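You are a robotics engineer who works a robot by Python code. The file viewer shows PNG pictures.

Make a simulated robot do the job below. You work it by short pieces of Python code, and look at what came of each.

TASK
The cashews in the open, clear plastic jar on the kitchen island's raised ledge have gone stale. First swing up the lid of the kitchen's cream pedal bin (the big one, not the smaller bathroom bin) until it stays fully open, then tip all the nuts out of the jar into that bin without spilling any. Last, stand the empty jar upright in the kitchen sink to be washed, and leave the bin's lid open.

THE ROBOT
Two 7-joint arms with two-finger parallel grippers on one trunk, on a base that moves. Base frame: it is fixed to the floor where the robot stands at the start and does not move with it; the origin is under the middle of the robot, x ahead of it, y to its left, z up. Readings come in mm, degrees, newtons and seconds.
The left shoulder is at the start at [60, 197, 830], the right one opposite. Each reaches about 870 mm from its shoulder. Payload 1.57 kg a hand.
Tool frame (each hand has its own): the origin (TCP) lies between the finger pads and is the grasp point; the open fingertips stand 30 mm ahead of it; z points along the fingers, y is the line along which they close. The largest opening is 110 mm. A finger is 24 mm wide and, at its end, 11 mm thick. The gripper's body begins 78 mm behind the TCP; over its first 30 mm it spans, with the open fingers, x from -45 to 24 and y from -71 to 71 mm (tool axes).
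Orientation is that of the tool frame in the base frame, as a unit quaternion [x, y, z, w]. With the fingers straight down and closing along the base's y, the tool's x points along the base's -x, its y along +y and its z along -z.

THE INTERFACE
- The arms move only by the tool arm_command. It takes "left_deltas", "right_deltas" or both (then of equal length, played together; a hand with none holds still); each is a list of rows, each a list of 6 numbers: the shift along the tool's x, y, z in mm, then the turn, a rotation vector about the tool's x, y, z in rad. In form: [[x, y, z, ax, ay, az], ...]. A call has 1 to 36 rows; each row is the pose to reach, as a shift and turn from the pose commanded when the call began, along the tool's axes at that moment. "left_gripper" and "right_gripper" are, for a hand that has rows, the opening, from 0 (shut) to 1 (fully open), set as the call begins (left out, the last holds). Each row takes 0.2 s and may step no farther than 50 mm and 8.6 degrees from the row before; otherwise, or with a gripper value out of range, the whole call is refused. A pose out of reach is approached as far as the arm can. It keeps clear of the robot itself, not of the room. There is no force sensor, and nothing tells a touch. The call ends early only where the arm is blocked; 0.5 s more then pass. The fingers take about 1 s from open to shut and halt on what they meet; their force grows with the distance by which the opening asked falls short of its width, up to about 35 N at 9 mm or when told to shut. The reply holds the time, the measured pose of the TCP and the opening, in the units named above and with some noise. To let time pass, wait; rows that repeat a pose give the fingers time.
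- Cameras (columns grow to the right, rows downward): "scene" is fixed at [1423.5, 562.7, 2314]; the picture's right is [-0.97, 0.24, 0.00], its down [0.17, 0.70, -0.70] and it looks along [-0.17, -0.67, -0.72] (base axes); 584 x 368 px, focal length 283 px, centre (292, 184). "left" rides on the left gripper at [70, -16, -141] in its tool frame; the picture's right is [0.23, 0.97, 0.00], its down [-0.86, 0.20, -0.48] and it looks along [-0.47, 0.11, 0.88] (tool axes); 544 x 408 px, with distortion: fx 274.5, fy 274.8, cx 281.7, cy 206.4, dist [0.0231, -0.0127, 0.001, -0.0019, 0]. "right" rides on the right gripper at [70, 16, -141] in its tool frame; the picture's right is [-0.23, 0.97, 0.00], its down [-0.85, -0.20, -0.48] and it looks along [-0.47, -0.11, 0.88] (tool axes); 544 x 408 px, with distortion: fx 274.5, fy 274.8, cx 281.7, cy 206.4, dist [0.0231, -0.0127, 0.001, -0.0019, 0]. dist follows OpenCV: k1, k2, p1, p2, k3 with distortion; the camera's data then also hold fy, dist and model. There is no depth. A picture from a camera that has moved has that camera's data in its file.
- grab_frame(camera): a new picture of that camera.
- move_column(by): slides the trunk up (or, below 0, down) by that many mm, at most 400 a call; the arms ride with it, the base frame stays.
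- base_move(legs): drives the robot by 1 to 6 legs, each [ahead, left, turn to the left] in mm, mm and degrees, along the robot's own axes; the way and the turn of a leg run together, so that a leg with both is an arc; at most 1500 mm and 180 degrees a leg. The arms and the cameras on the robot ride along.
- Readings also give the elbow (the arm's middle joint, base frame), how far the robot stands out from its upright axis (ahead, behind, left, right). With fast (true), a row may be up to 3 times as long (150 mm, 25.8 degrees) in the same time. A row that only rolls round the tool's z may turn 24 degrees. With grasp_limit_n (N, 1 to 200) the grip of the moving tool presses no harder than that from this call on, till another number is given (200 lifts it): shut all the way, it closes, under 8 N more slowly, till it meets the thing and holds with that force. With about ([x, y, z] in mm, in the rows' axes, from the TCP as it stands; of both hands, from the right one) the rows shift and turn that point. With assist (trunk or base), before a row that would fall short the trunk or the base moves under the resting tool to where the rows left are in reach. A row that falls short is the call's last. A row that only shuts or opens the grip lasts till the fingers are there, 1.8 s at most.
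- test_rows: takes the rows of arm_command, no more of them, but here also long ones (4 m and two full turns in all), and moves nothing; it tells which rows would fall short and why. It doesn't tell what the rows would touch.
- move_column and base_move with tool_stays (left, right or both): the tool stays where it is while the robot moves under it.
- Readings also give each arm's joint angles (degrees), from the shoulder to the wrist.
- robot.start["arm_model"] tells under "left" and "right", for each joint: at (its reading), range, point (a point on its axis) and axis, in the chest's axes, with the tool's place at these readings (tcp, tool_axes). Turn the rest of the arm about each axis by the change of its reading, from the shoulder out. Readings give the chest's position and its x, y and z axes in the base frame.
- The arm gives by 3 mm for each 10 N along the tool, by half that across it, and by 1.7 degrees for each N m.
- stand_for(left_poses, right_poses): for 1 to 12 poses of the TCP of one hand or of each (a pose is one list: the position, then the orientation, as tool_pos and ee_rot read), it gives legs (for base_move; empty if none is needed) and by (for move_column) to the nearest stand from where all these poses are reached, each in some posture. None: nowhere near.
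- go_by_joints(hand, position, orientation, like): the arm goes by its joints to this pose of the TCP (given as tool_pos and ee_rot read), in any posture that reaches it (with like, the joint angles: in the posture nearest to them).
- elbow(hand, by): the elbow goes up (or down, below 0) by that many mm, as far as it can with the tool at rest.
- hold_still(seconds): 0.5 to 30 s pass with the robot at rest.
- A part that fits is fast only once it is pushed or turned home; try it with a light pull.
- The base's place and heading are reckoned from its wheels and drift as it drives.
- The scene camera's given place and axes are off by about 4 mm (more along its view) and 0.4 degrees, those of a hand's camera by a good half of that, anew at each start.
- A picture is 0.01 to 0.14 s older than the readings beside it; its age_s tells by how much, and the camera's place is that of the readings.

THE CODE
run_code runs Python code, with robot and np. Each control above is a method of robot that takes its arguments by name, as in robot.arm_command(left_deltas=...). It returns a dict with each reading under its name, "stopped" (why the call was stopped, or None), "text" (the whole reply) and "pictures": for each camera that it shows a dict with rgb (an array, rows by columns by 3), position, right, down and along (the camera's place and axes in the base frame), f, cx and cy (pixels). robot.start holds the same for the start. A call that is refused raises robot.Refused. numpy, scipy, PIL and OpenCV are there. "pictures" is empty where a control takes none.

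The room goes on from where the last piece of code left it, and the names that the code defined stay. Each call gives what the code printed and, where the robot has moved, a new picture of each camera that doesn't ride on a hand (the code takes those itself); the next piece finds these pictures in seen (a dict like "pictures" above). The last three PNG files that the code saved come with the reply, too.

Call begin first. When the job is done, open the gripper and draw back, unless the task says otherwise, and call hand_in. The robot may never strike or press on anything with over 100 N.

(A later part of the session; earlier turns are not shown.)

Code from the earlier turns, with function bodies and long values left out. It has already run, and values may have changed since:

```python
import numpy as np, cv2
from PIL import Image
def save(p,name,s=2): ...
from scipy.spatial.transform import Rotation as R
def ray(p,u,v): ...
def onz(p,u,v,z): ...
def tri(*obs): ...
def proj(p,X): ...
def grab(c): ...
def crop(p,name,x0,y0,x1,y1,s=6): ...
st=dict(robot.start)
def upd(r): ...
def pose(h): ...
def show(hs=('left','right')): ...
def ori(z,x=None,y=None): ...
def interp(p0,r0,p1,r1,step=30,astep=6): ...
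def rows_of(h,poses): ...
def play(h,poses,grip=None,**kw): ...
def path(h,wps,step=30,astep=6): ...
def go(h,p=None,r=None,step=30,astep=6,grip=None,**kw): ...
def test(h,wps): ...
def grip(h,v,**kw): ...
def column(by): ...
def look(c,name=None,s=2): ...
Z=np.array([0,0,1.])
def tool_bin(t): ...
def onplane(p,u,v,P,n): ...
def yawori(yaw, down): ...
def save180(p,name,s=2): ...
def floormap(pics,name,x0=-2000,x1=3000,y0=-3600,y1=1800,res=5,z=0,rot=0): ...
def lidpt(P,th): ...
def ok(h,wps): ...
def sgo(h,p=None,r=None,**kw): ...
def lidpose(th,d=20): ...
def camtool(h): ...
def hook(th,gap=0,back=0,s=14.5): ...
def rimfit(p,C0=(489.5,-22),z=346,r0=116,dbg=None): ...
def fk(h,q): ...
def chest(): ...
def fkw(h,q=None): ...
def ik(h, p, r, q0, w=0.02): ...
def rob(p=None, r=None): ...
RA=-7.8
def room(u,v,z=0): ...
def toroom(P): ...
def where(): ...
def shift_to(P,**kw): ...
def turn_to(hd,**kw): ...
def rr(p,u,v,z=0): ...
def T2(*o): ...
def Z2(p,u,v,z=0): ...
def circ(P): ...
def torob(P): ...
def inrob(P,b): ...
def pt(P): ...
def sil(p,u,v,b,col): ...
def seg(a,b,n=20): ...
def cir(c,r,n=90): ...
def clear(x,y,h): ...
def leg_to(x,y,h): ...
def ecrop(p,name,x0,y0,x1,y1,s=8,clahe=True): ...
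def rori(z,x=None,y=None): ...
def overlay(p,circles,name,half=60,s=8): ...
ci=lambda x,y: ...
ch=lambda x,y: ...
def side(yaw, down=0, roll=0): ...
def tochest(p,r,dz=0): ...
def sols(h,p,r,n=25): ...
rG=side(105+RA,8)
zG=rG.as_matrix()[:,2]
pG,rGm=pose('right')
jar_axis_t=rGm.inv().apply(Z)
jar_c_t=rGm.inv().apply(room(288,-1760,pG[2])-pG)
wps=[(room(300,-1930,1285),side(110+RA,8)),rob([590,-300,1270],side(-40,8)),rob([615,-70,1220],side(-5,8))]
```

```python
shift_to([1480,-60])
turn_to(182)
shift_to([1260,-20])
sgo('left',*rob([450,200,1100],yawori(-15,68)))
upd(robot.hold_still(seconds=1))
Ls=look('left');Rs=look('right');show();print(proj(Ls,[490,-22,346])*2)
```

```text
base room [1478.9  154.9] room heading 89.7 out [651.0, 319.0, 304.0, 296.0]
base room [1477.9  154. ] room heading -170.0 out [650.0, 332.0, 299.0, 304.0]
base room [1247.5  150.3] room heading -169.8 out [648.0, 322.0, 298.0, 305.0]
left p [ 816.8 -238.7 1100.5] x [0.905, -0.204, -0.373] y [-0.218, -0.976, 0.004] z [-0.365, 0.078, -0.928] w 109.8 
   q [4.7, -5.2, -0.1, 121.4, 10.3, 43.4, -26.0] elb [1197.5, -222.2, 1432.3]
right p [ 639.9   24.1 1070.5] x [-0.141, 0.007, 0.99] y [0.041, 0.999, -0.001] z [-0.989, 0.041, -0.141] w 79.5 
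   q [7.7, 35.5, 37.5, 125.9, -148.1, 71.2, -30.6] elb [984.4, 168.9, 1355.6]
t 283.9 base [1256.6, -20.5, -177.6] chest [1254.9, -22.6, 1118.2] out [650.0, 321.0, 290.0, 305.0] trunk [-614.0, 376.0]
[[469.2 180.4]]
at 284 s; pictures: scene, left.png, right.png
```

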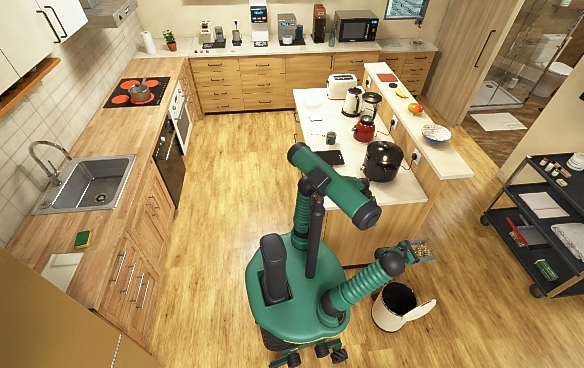

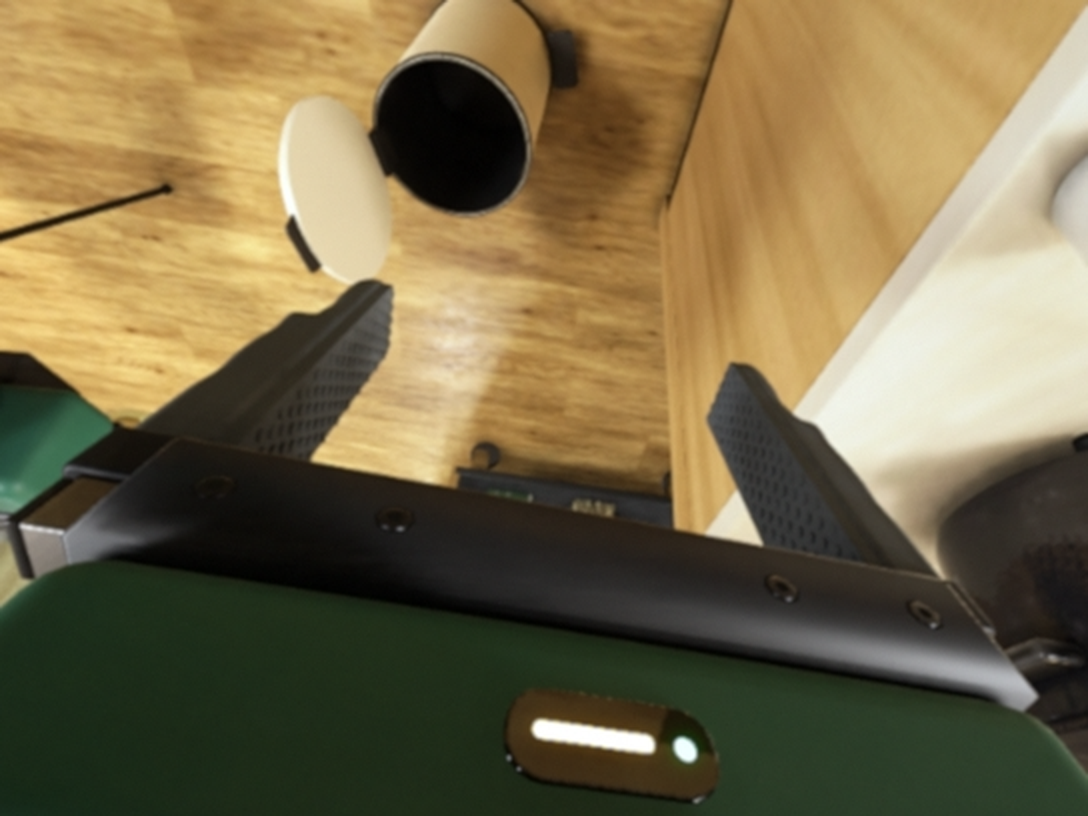

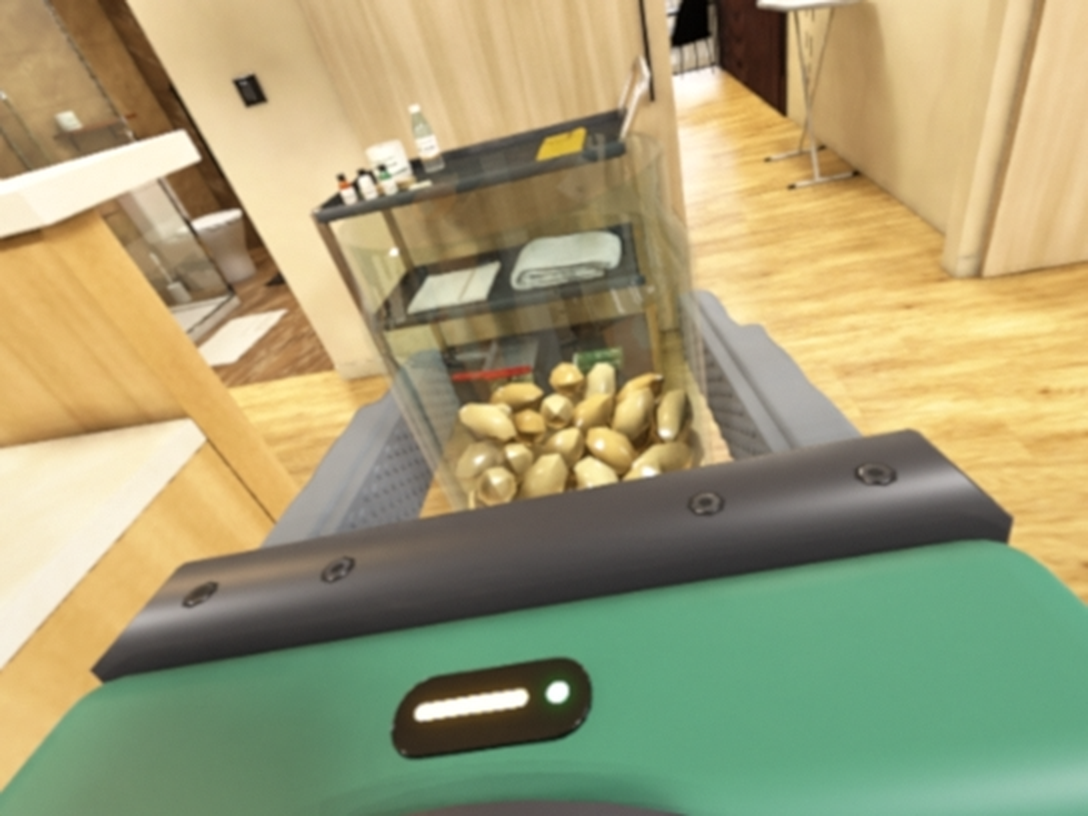

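```python
B0=Z2(Ls,453,133,346);print(B0)
c,r,n,e=rimfit(Ls,C0=B0[:2]);print(c,r,n,e)
print(circ([Z2(Ls,*uv,346) for uv in[(378,105),(400,68),(440,56),(490,75),(522,120),(528,160),(505,200),(465,212),(420,198)]]))
print('island floor',Z2(Ls,728,10),Z2(Ls,667,198),'top edge',Z2(Ls,1088,55,900),Z2(Ls,810,425,900),Z2(Ls,712,540,900))
print('tab',Z2(Ls,288,218,612),Z2(Ls,316,270,612),'chair leg',Z2(Ls,167,189))
B=np.array([c[0],c[1],346.])
def pourpose(phi,yaw=188,zt=444,lipoff=-25,pitch=8):
    r=side(yaw,pitch,phi);y=np.radians(yaw);F=np.array([np.cos(y),np.sin(y),0]);D=np.cross(F,Z)
    f=np.radians(phi)
    lip=58*np.sin(f)+36*np.cos(f)           # lower lip ahead of the TCP along D
    off=np.interp(phi,[0,60,90,135,180],[-70,lipoff-68,lipoff-58,lipoff-15,-8])
    a=r.apply(jar_axis_t)
    p=B+D*off-F*(a@F)*58*min(1,phi/90);p[2]=np.interp(phi,[0,60,90,180],[zt+8,zt+4,zt,zt]);return p,r
def sim(bx,by,hd,cz,q0):
    rb=R.from_euler('z',hd,degrees=True);q=np.array(q0,float)
    for phi in range(0,181,30):
        p,r=pourpose(phi);q,e=ik('right',rb.inv().apply(p-[bx,by,cz]),rb.inv()*r,q)
        print(phi,np.round(q),round(e,1),'elbow',np.round(fk('right',q)[2][3]),'tcp',np.round(rb.inv().apply(p-[bx,by,0])))
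sim(1230,-20,182,560,st['right_joint angles'])
```

```text
[565.   -6.8 346. ]
[548.6  -2.4] 114.6 43 0.44
(array([550.5,  -4.5]), np.float64(117.2135135342748))
island floor [ 642.4 -443.8    0. ] [ 286.5 -384.7    0. ] top edge [ 848.3 -462.5  900. ] [ 577.7 -428.2  900. ] [ 366.6 -389.3  900. ]
tab [572.  140.8 612. ] [496.8 133.  612. ] chair leg [258.8 819.1   0. ]
0 [  -2.   54.   33.  106. -159.   66.  -34.] 0.0 elbow [ 326. -170.  161.] tcp [673.  28. 452.]
30 [   4.   59.   43.  104. -161.   69.  -12.] 0.0 elbow [ 339. -190.  139.] tcp [672.  40. 450.]
60 [   4.   62.   45.  102. -161.   70.   15.] 0.0 elbow [ 344. -189.  128.] tcp [673.  51. 448.]
90 [   2.   60.   41.  102. -161.   68.   49.] 0.0 elbow [ 341. -183.  135.] tcp [680.  42. 444.]
120 [  -4.   54.   28.  104. -161.   63.   90.] 0.0 elbow [ 325. -164.  161.] tcp [687.  14. 444.]
150 [ -19.   49.    4.  105. -161.   58.  139.] 0.1 elbow [ 300. -110.  179.] tcp [692. -11. 444.]
180 [ -18.   48.    3.  105. -161.   57.  169.] 8.7 elbow [ 301. -116.  181.] tcp [696. -32. 444.]
at 284 s; pictures: none, as the robot has not moved
```

```python
def sim(bx,by,hd,cz,q0,**kw):
    rb=R.from_euler('z',hd,degrees=True);q=np.array(q0,float);print('stand',bx,by,hd,cz,kw)
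    for phi in range(0,181,45):
        p,r=pourpose(phi,**kw);q,e=ik('right',rb.inv().apply(p-[bx,by,cz]),rb.inv()*r,np.r_[q[:6],q[6]+(45 if phi else 0)])
        print('  ',phi,np.round(q),round(e,1),'elbow',np.round(fk('right',q)[2][3]),'tcp',np.round(rb.inv().apply(p-[bx,by,0])))
sim(1220,30,182,520,st['right_joint angles'],yaw=172)
sim(1220,30,182,520,st['right_joint angles'],yaw=165)
sim(1220,70,182,520,st['right_joint angles'],yaw=172,pitch=12)
```

```text
stand 1220 30 182 520 {'yaw': 172}
   0 [ -14.   58.   38.   86. -135.   75.  -52.] 0.0 elbow [ 323. -106.  141.] tcp [684.  78. 452.]
   45 [ -17.   61.   38.   81. -134.   74.   -8.] 0.0 elbow [325. -94. 129.] tcp [688.  95. 449.]
   90 [ -16.   61.   37.   81. -135.   74.   37.] 0.0 elbow [327. -96. 126.] tcp [694.  89. 444.]
   135 [ -11.   57.   37.   89. -137.   73.   87.] 0.0 elbow [ 326. -125.  145.] tcp [693.  46. 444.]
   180 [  -7.   55.   36.   95. -139.   72.  135.] 0.0 elbow [ 324. -145.  158.] tcp [689.  14. 444.]
stand 1220 30 182 520 {'yaw': 165}
   0 [ -18.   63.   39.   76. -130.   79.  -56.] 0.0 elbow [327. -89. 119.] tcp [693.  76. 452.]
   45 [ -20.   65.   39.   71. -130.   78.  -14.] 0.0 elbow [327. -76. 105.] tcp [699.  92. 449.]
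   90 [ -19.   66.   38.   71. -131.   78.   32.] 0.0 elbow [329. -79. 103.] tcp [704.  86. 444.]
   135 [ -13.   61.   38.   82. -132.   78.   82.] 0.0 elbow [ 331. -110.  127.] tcp [697.  43. 444.]
   180 [  -9.   58.   38.   89. -134.   78.  131.] 0.0 elbow [ 329. -131.  144.] tcp [690.  12. 444.]
stand 1220 70 182 520 {'yaw': 172, 'pitch': 12}
   0 [ -18.   61.   41.   77. -129.   73.  -59.] 0.0 elbow [322. -85. 126.] tcp [686. 118. 452.]
   45 [ -21.   64.   41.   72. -129.   73.  -17.] 0.0 elbow [322. -71. 114.] tcp [688. 135. 449.]
   90 [ -20.   65.   40.   71. -129.   72.   29.] 0.0 elbow [324. -74. 110.] tcp [696. 129. 444.]
   135 [ -14.   60.   40.   81. -131.   71.   78.] 0.0 elbow [ 327. -105.  132.] tcp [697.  85. 444.]
   180 [ -10.   57.   39.   87. -133.   70.  127.] 0.0 elbow [ 326. -127.  147.] tcp [695.  53. 444.]
at 284 s; pictures: none, as the robot has not moved
```

```python
cz=st['chest position'][2]
sgo('left',*rob([470,250,cz+200],yawori(-35,60)))
shift_to([1225,30])
YAW=172
p0,r0=pourpose(0,yaw=YAW)
sgo('right',[p0[0],p0[1],cz-50],r0,step=20,astep=4)
column(-380)
upd(robot.hold_still(seconds=1))
Lt=look('left');Rt=look('right');show();print(rimfit(Lt,C0=B[:2]))
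```

```text
base room [1209.2  198.4] room heading -169.8 out [649.0, 320.0, 355.0, 292.0]
left p [ 766.2 -235.8  937.1] x [0.73, -0.464, -0.502] y [-0.538, -0.843, -0.003] z [-0.422, 0.272, -0.865] w 109.8 
   q [16.5, 0.2, -4.9, 77.7, 25.0, 84.8, -54.8] elb [1142.1, -179.5, 1048.0]
right p [537.9 -89.4 685.6] x [-0.14, 0.007, 0.99] y [0.135, 0.991, 0.012] z [-0.981, 0.135, -0.139] w 79.7 
   q [-16.6, 57.7, 37.7, 81.8, -131.7, 73.4, -55.5] elb [905.3, 116.4, 883.4]
t 297.5 base [1225.0, 32.3, -177.6] chest [1224.7, 31.9, 738.6] out [732.0, 323.0, 376.0, 283.0] trunk [-235.0, 755.0]
(array([548.3,  -4.6]), np.float64(113.9), 31, np.float64(0.44))
at 298 s; pictures: scene, left.png, right.png
```

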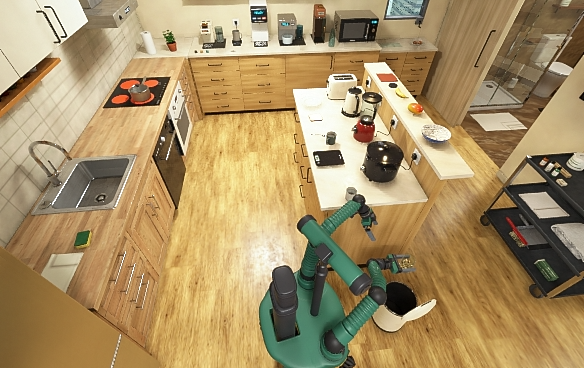

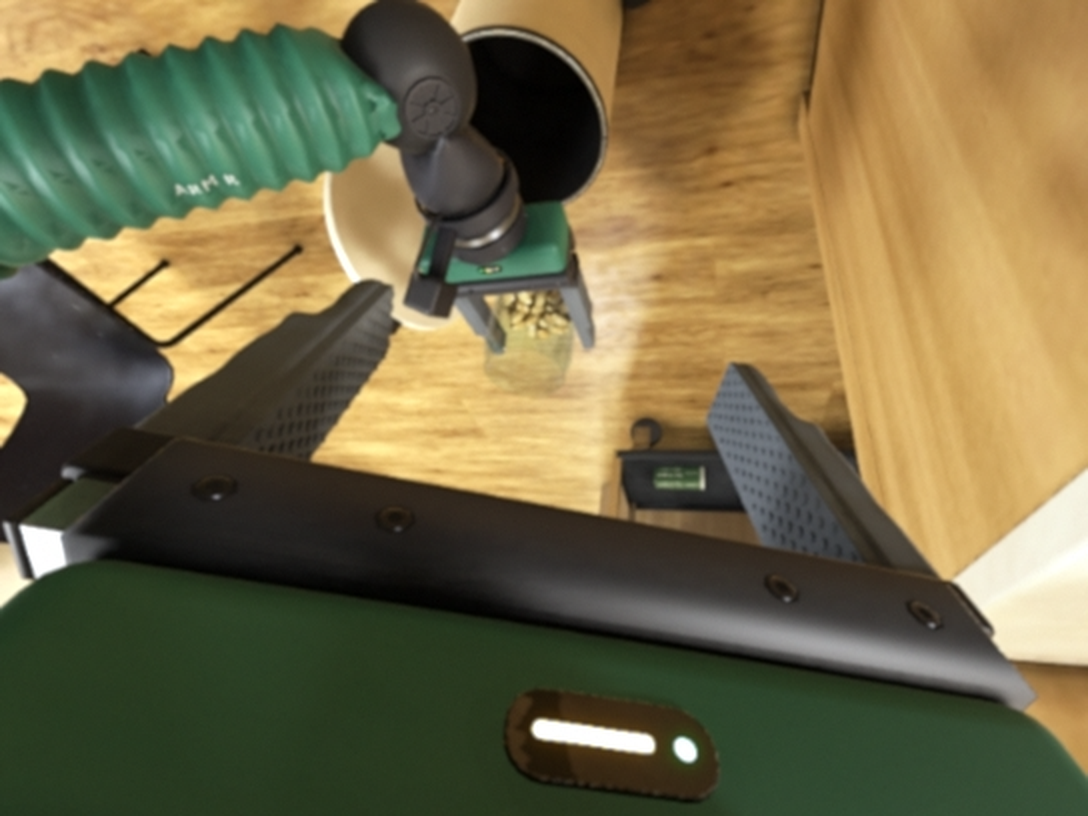

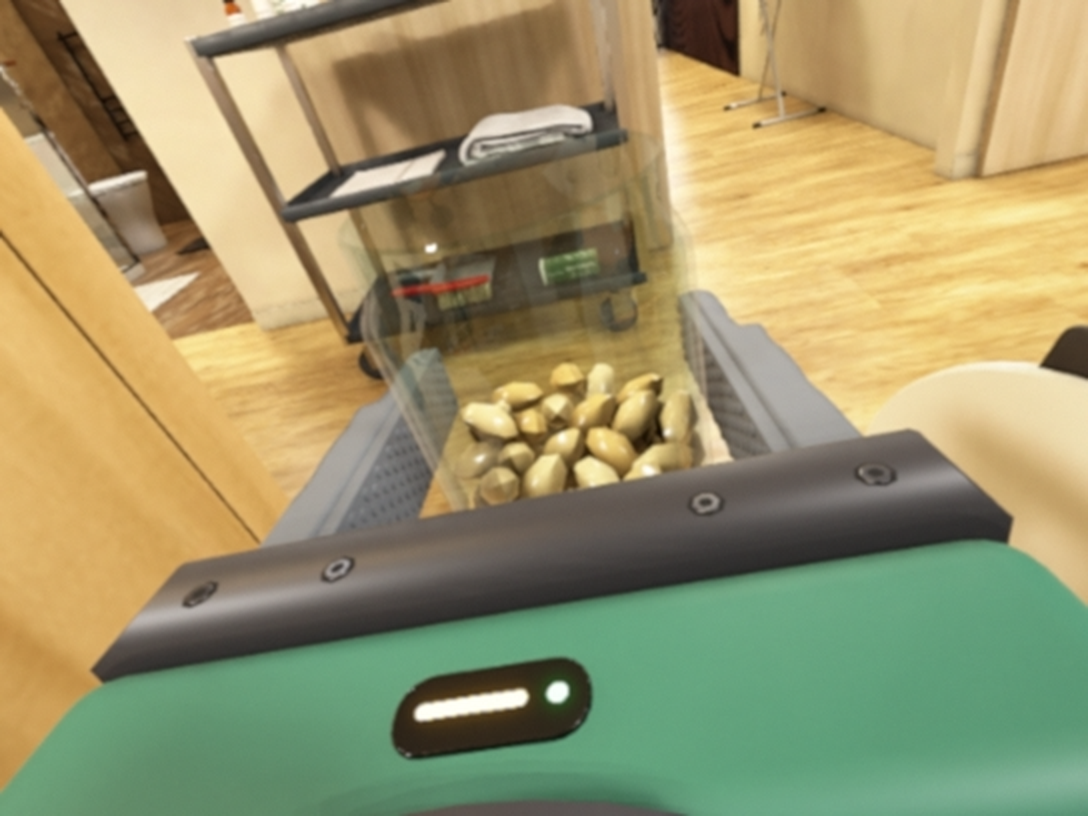

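```python
B=np.array([548.4,-4.,346.])
column(-200)
upd(robot.hold_still(seconds=0.7))
sgo('right',*pourpose(0,yaw=YAW),step=12)
test('right',[pourpose(f,yaw=YAW) for f in range(10,181,10)])
Lu=look('left');Ru=look('right');show();print(rimfit(Lu,C0=B[:2]))
```

```text
every row is in reach
left p [ 766.4 -235.   737.6] x [0.73, -0.464, -0.502] y [-0.538, -0.843, -0.003] z [-0.422, 0.272, -0.865] w 109.8 
   q [18.5, 0.1, -2.9, 78.2, 25.0, 84.4, -55.0] elb [1139.8, -182.1, 851.9]
right p [537.5 -71.9 453.3] x [-0.136, 0.023, 0.991] y [0.146, 0.989, -0.003] z [-0.98, 0.144, -0.137] w 79.7 
   q [-16.3, 60.3, 35.0, 83.6, -134.4, 74.0, -49.6] elb [893.2, 119.7, 670.2]
t 303.0 base [1225.0, 32.3, -177.6] chest [1225.6, 33.2, 541.3] out [733.0, 323.0, 376.0, 283.0] trunk [-35.0, 955.0]
(array([557.3, -13. ]), np.float64(114.8), 19, np.float64(1.86))
at 303 s; pictures: scene, left.png, right.png
```

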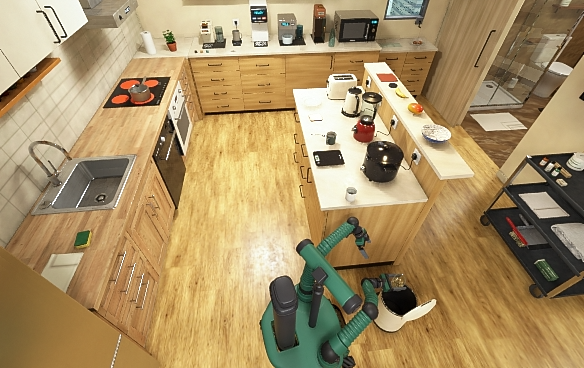

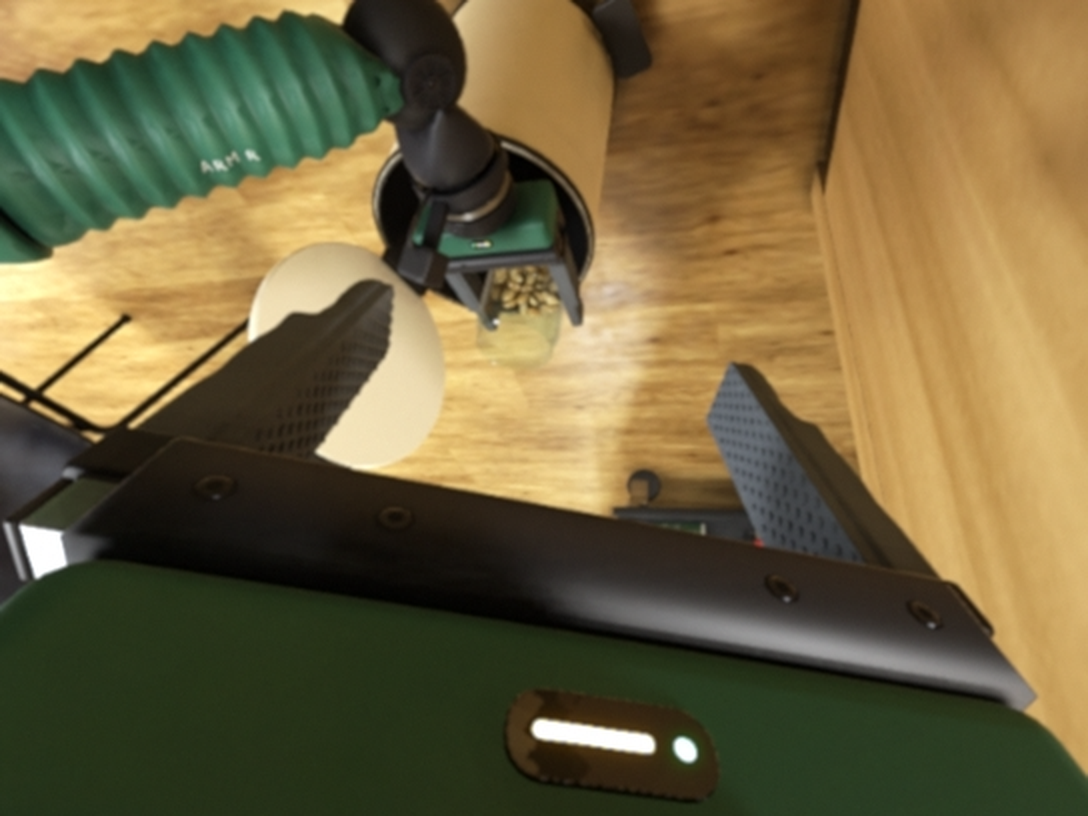

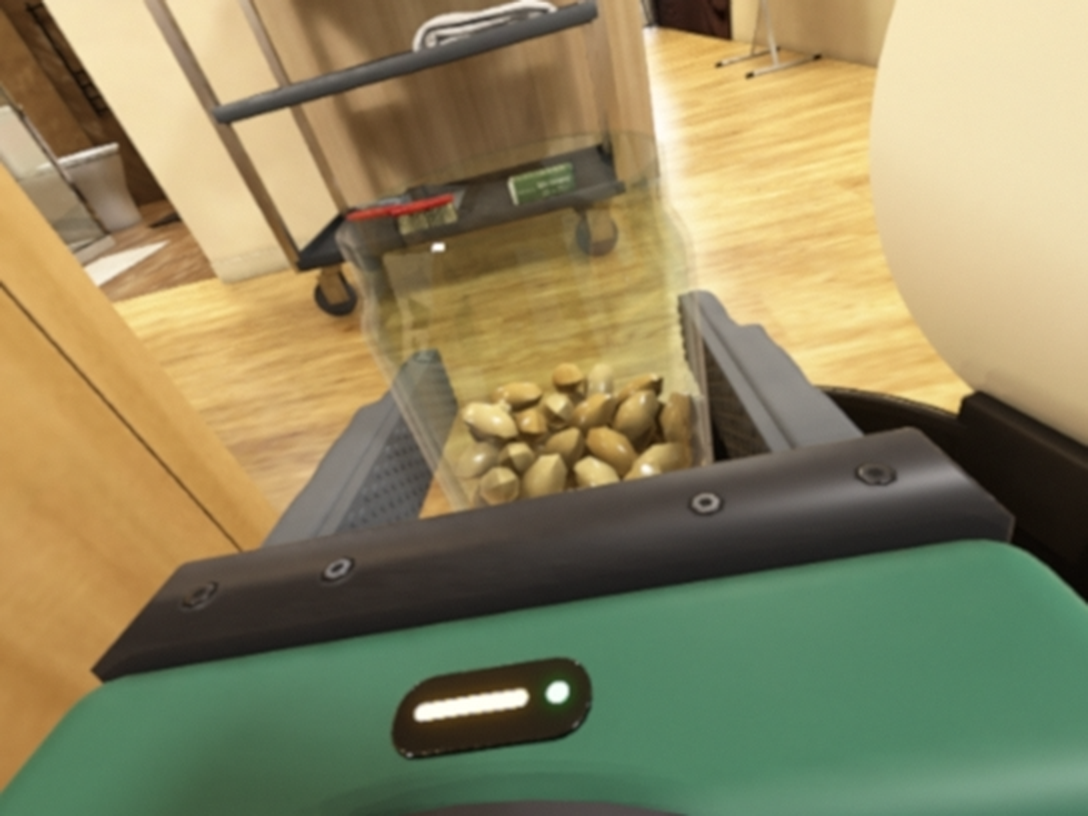

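```python
def rimov(p,name,extra=()):
    im=cv2.resize(p['rgb'],None,fx=2,fy=2,interpolation=cv2.INTER_CUBIC);im=(255*(im/255.)**0.8).astype(np.uint8)
    a=np.linspace(0,2*np.pi,60);P=B+np.c_[116*np.cos(a),116*np.sin(a),0*a]
    P=P[(P-p['position'])@p['along']>0.55*np.linalg.norm(P-p['position'],axis=1)]
    if len(P):
        for q in proj(p,P): cv2.circle(im,(int(q[0]*2+.5),int(q[1]*2+.5)),2,(255,0,0),-1)
    Image.fromarray(im).save(name)
play('right',[pourpose(f,yaw=YAW) for f in np.arange(4,60.1,4)])
Lv=grab('left');Rv=grab('right');rimov(Lv,'left.png');rimov(Rv,'right.png');show(['right'])
crop(grab('scene'),'c1.png',350,240,460,345,9)
```

```text
right p [533.4 -96.2 446.5] x [0.049, 0.866, 0.498] y [0.183, 0.482, -0.857] z [-0.982, 0.133, -0.135] w 79.4 
   q [-12.3, 68.7, 48.0, 77.9, -142.8, 79.0, 1.4] elb [877.3, 127.3, 631.1]
t 306.4 base [1225.0, 32.3, -177.6] chest [1225.0, 33.4, 538.4] out [738.0, 323.0, 376.0, 283.0] trunk [-35.0, 955.0]
at 307 s; pictures: scene, left.png, right.png, c1.png
```

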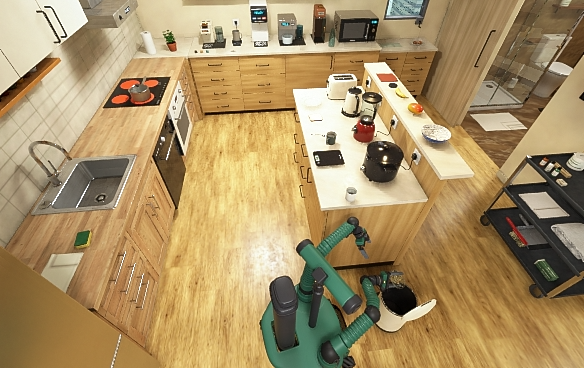

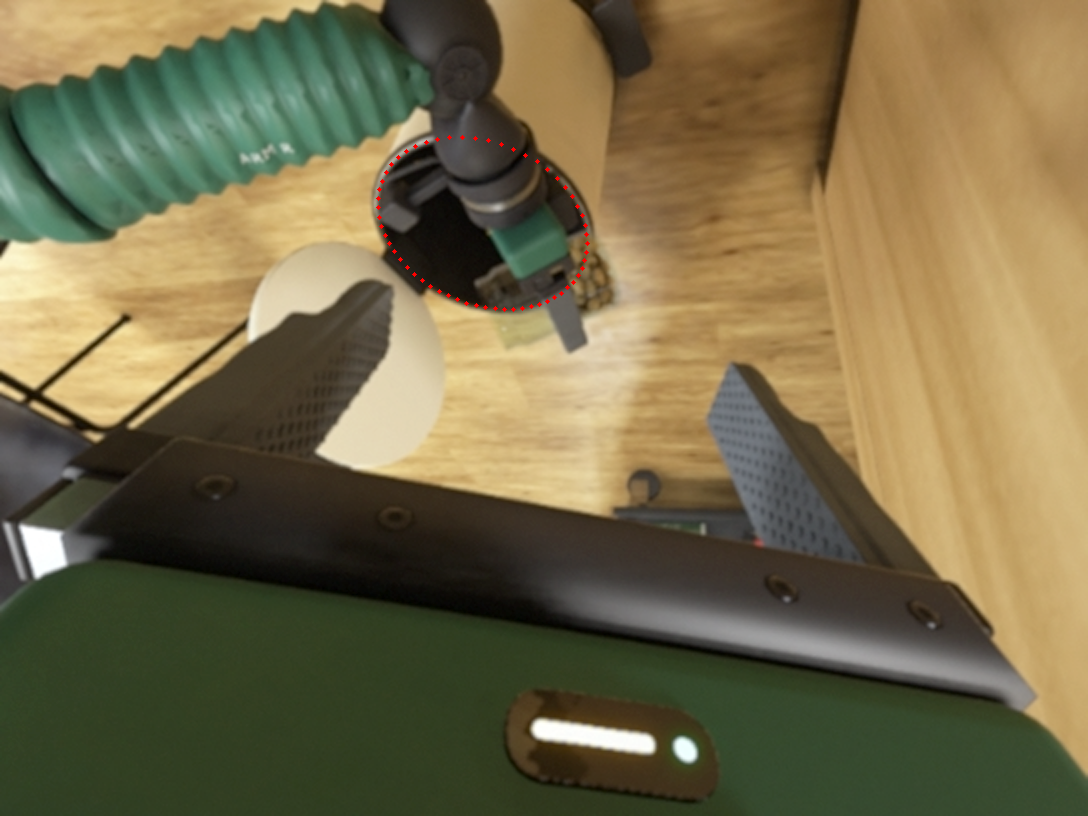

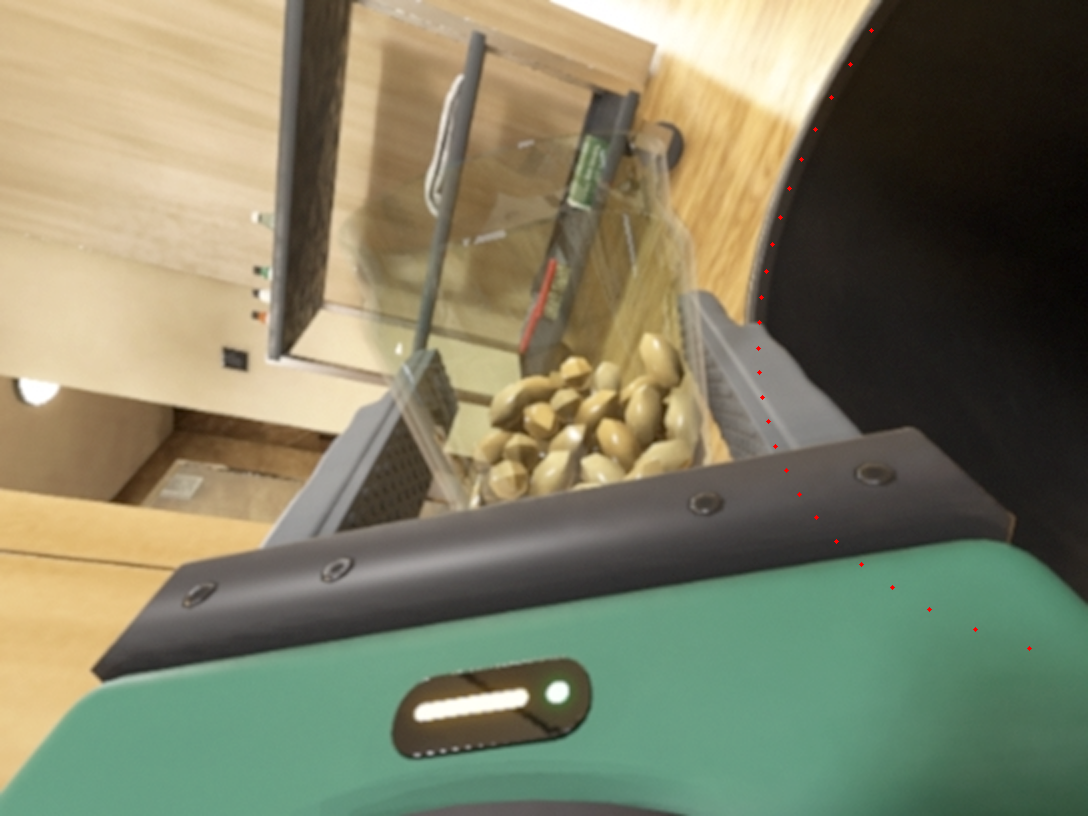

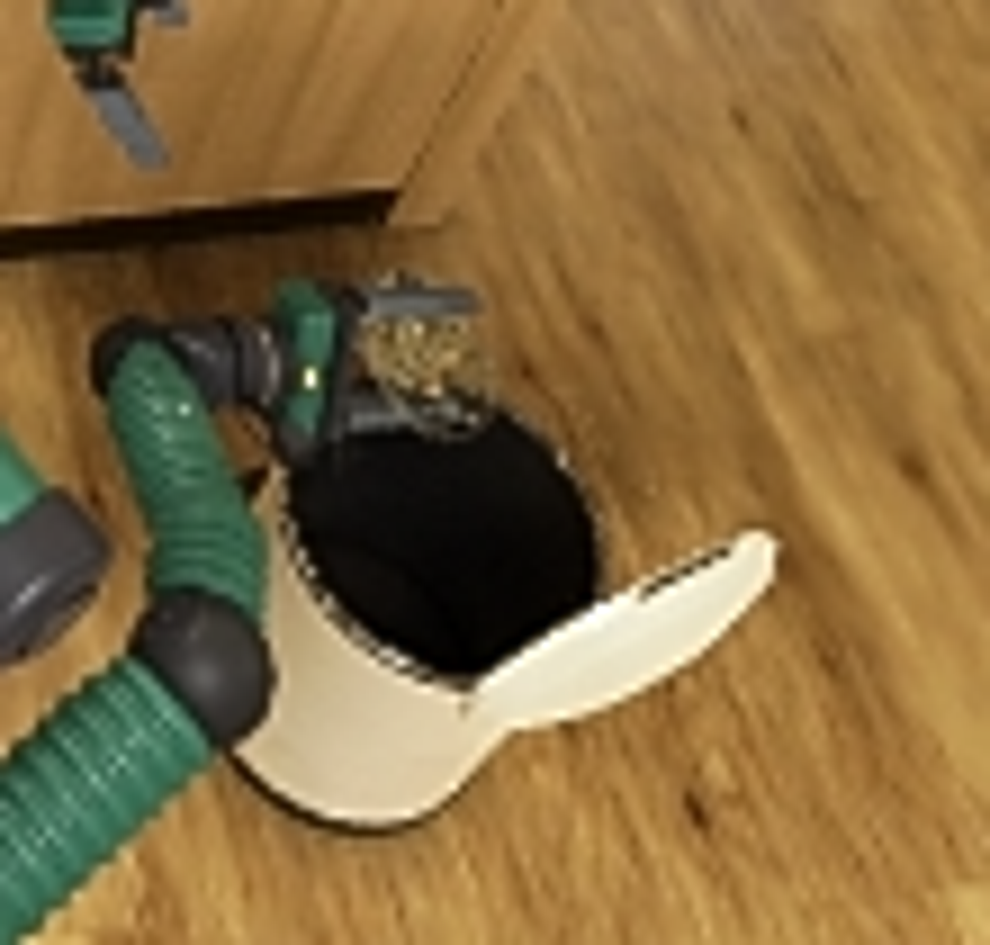

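```python
play('right',[pourpose(f,yaw=YAW) for f in np.arange(62,90.1,2)])
Rw=grab('right');rimov(Rw,'r90.png')
play('right',[pourpose(f,yaw=YAW) for f in np.arange(91,105.1,1)])
Lv=grab('left');Rv=grab('right');rimov(Lv,'left.png');rimov(Rv,'right.png');show(['right'])
```

```text
right p [528.3 -73.5 442.7] x [0.174, 0.951, -0.254] y [0.101, -0.274, -0.956] z [-0.98, 0.141, -0.144] w 79.4 
   q [-7.3, 69.7, 51.8, 81.1, -146.1, 80.0, 45.6] elb [870.2, 152.8, 625.0]
t 313.8 base [1225.0, 32.4, -177.6] chest [1224.0, 32.0, 536.2] out [738.0, 323.0, 376.0, 283.0] trunk [-35.0, 955.0]
at 315 s; pictures: scene, r90.png, left.png, right.png
```

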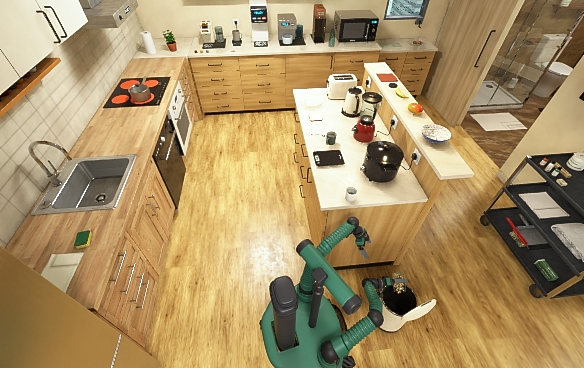

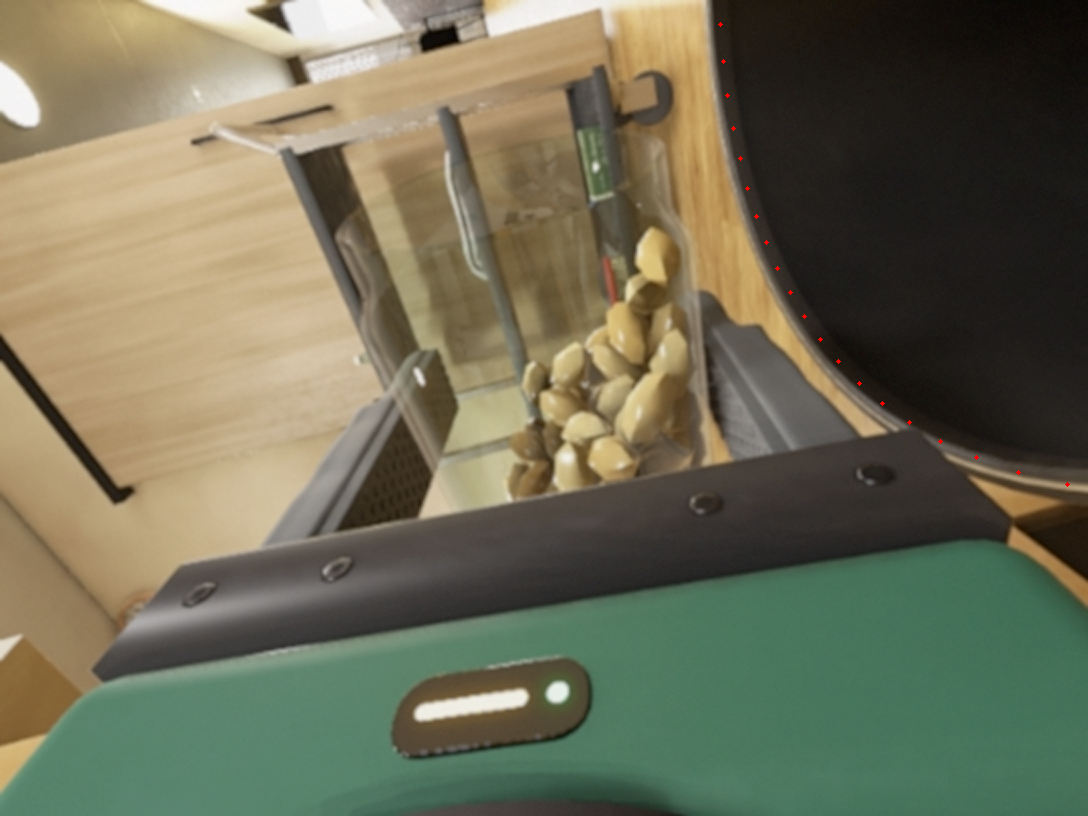

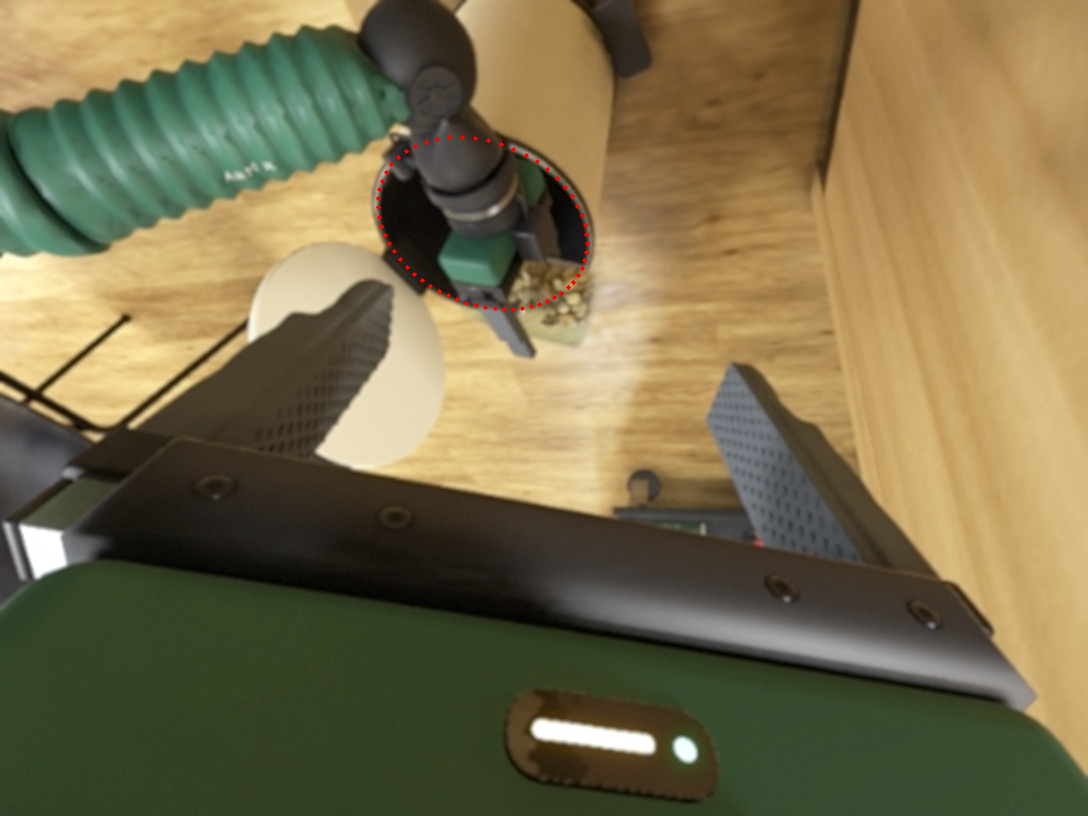

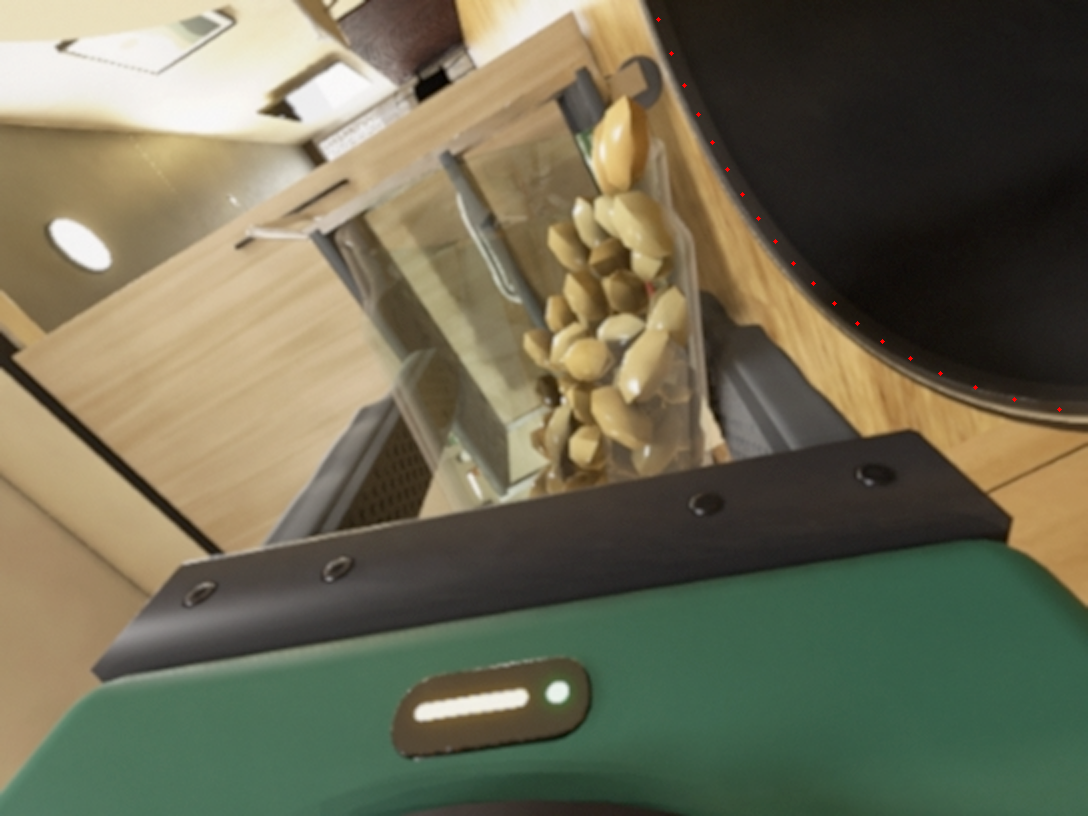

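```python
play('right',[pourpose(f,yaw=YAW) for f in np.arange(105.7,122.1,0.7)])
Rw=grab('right');rimov(Rw,'r122.png')
play('right',[pourpose(f,yaw=YAW) for f in np.arange(123,140.1,1)])
Rv=grab('right');rimov(Rv,'right.png');show(['right'])
crop(grab('scene'),'c1.png',350,240,460,345,9)
```

```text
right p [528.9 -39.1 443.7] x [0.201, 0.618, -0.76] y [-0.015, -0.774, -0.633] z [-0.979, 0.139, -0.146] w 79.4 
   q [-1.6, 67.6, 52.2, 88.0, -147.9, 80.0, 83.1] elb [866.8, 180.0, 638.7]
t 325.1 base [1225.0, 32.3, -177.6] chest [1224.2, 32.5, 539.2] out [734.0, 323.0, 376.0, 283.0] trunk [-35.0, 955.0]
at 326 s; pictures: scene, r122.png, right.png, c1.png
```

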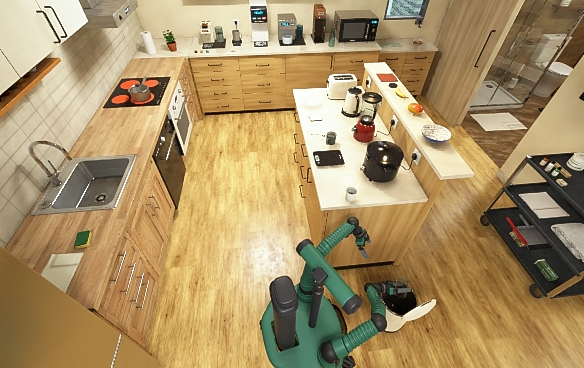

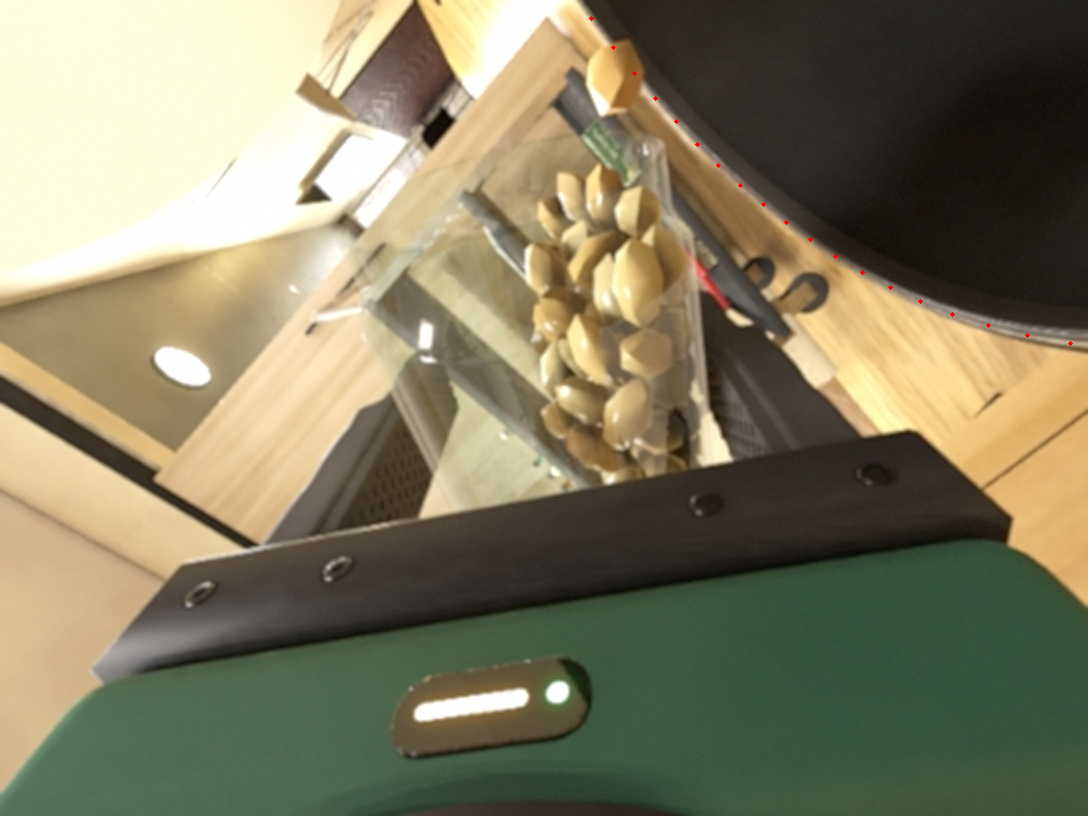

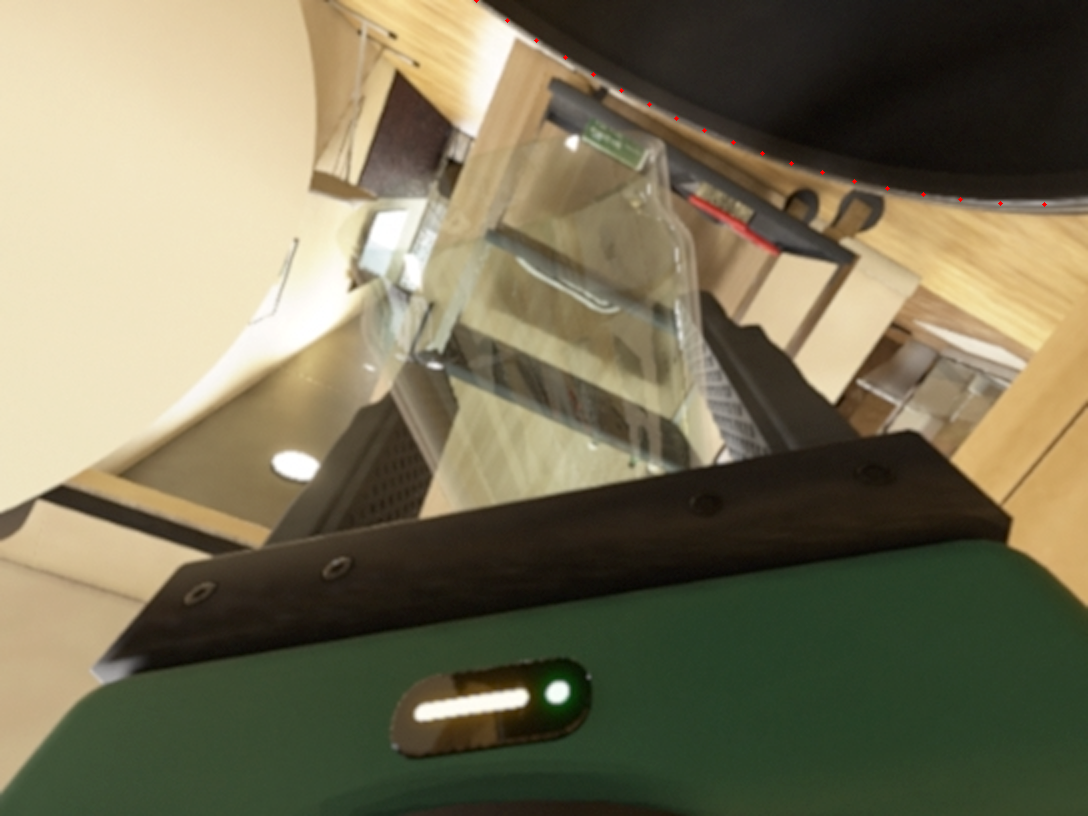

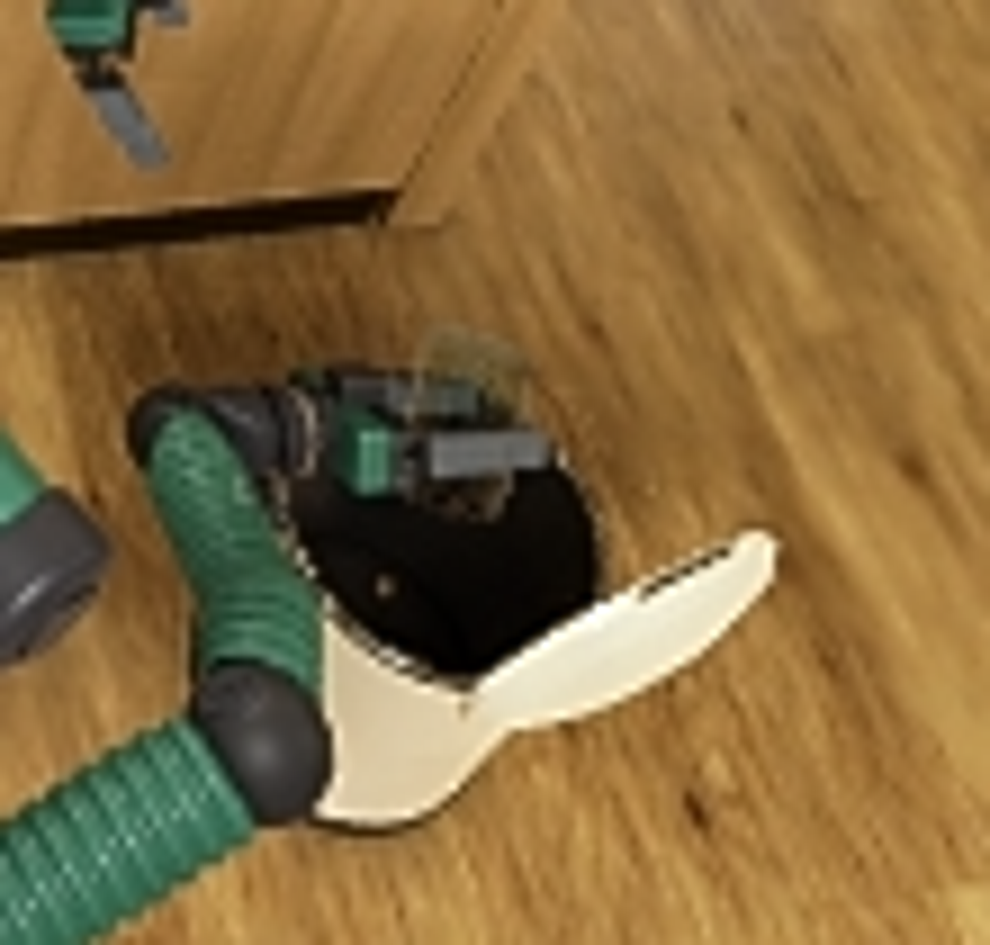

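```python
def pp(f):
    p,r=pourpose(f,yaw=YAW);return p+Z*np.interp(f,[140,165],[0,10]),r
play('right',[pp(f) for f in np.arange(143,173.1,3)])
upd(robot.hold_still(seconds=1))
Lx=look('left','l173.png');show(['right'])
play('right',[pp(f) for f in np.arange(168,-0.1,-6)])
p,r=pose('right')
sgo('right',p+Z*60,side(YAW,8))
Ly=look('left');Ry=look('right');show(['right'])
```

```text
right p [531.3 -13.2 455.8] x [0.152, 0.103, -0.983] y [-0.121, -0.985, -0.122] z [-0.981, 0.138, -0.137] w 79.4 
   q [3.4, 65.6, 54.1, 93.3, -149.8, 80.5, 116.3] elb [865.8, 206.2, 649.6]
t 329.7 base [1225.0, 32.3, -177.6] chest [1224.2, 32.6, 539.1] out [736.0, 323.0, 376.0, 283.0] trunk [-35.0, 955.0]
right p [537.9 -73.3 509.2] x [-0.146, 0.019, 0.989] y [0.144, 0.99, 0.002] z [-0.979, 0.143, -0.147] w 79.4 
   q [-26.6, 48.6, 18.7, 84.0, -120.4, 63.0, -49.5] elb [938.5, 89.3, 719.6]
t 336.7 base [1225.1, 32.4, -177.6] chest [1225.3, 31.9, 539.0] out [733.0, 323.0, 376.0, 287.0] trunk [-35.0, 955.0]
at 337 s; pictures: scene, l173.png, left.png, right.png
```

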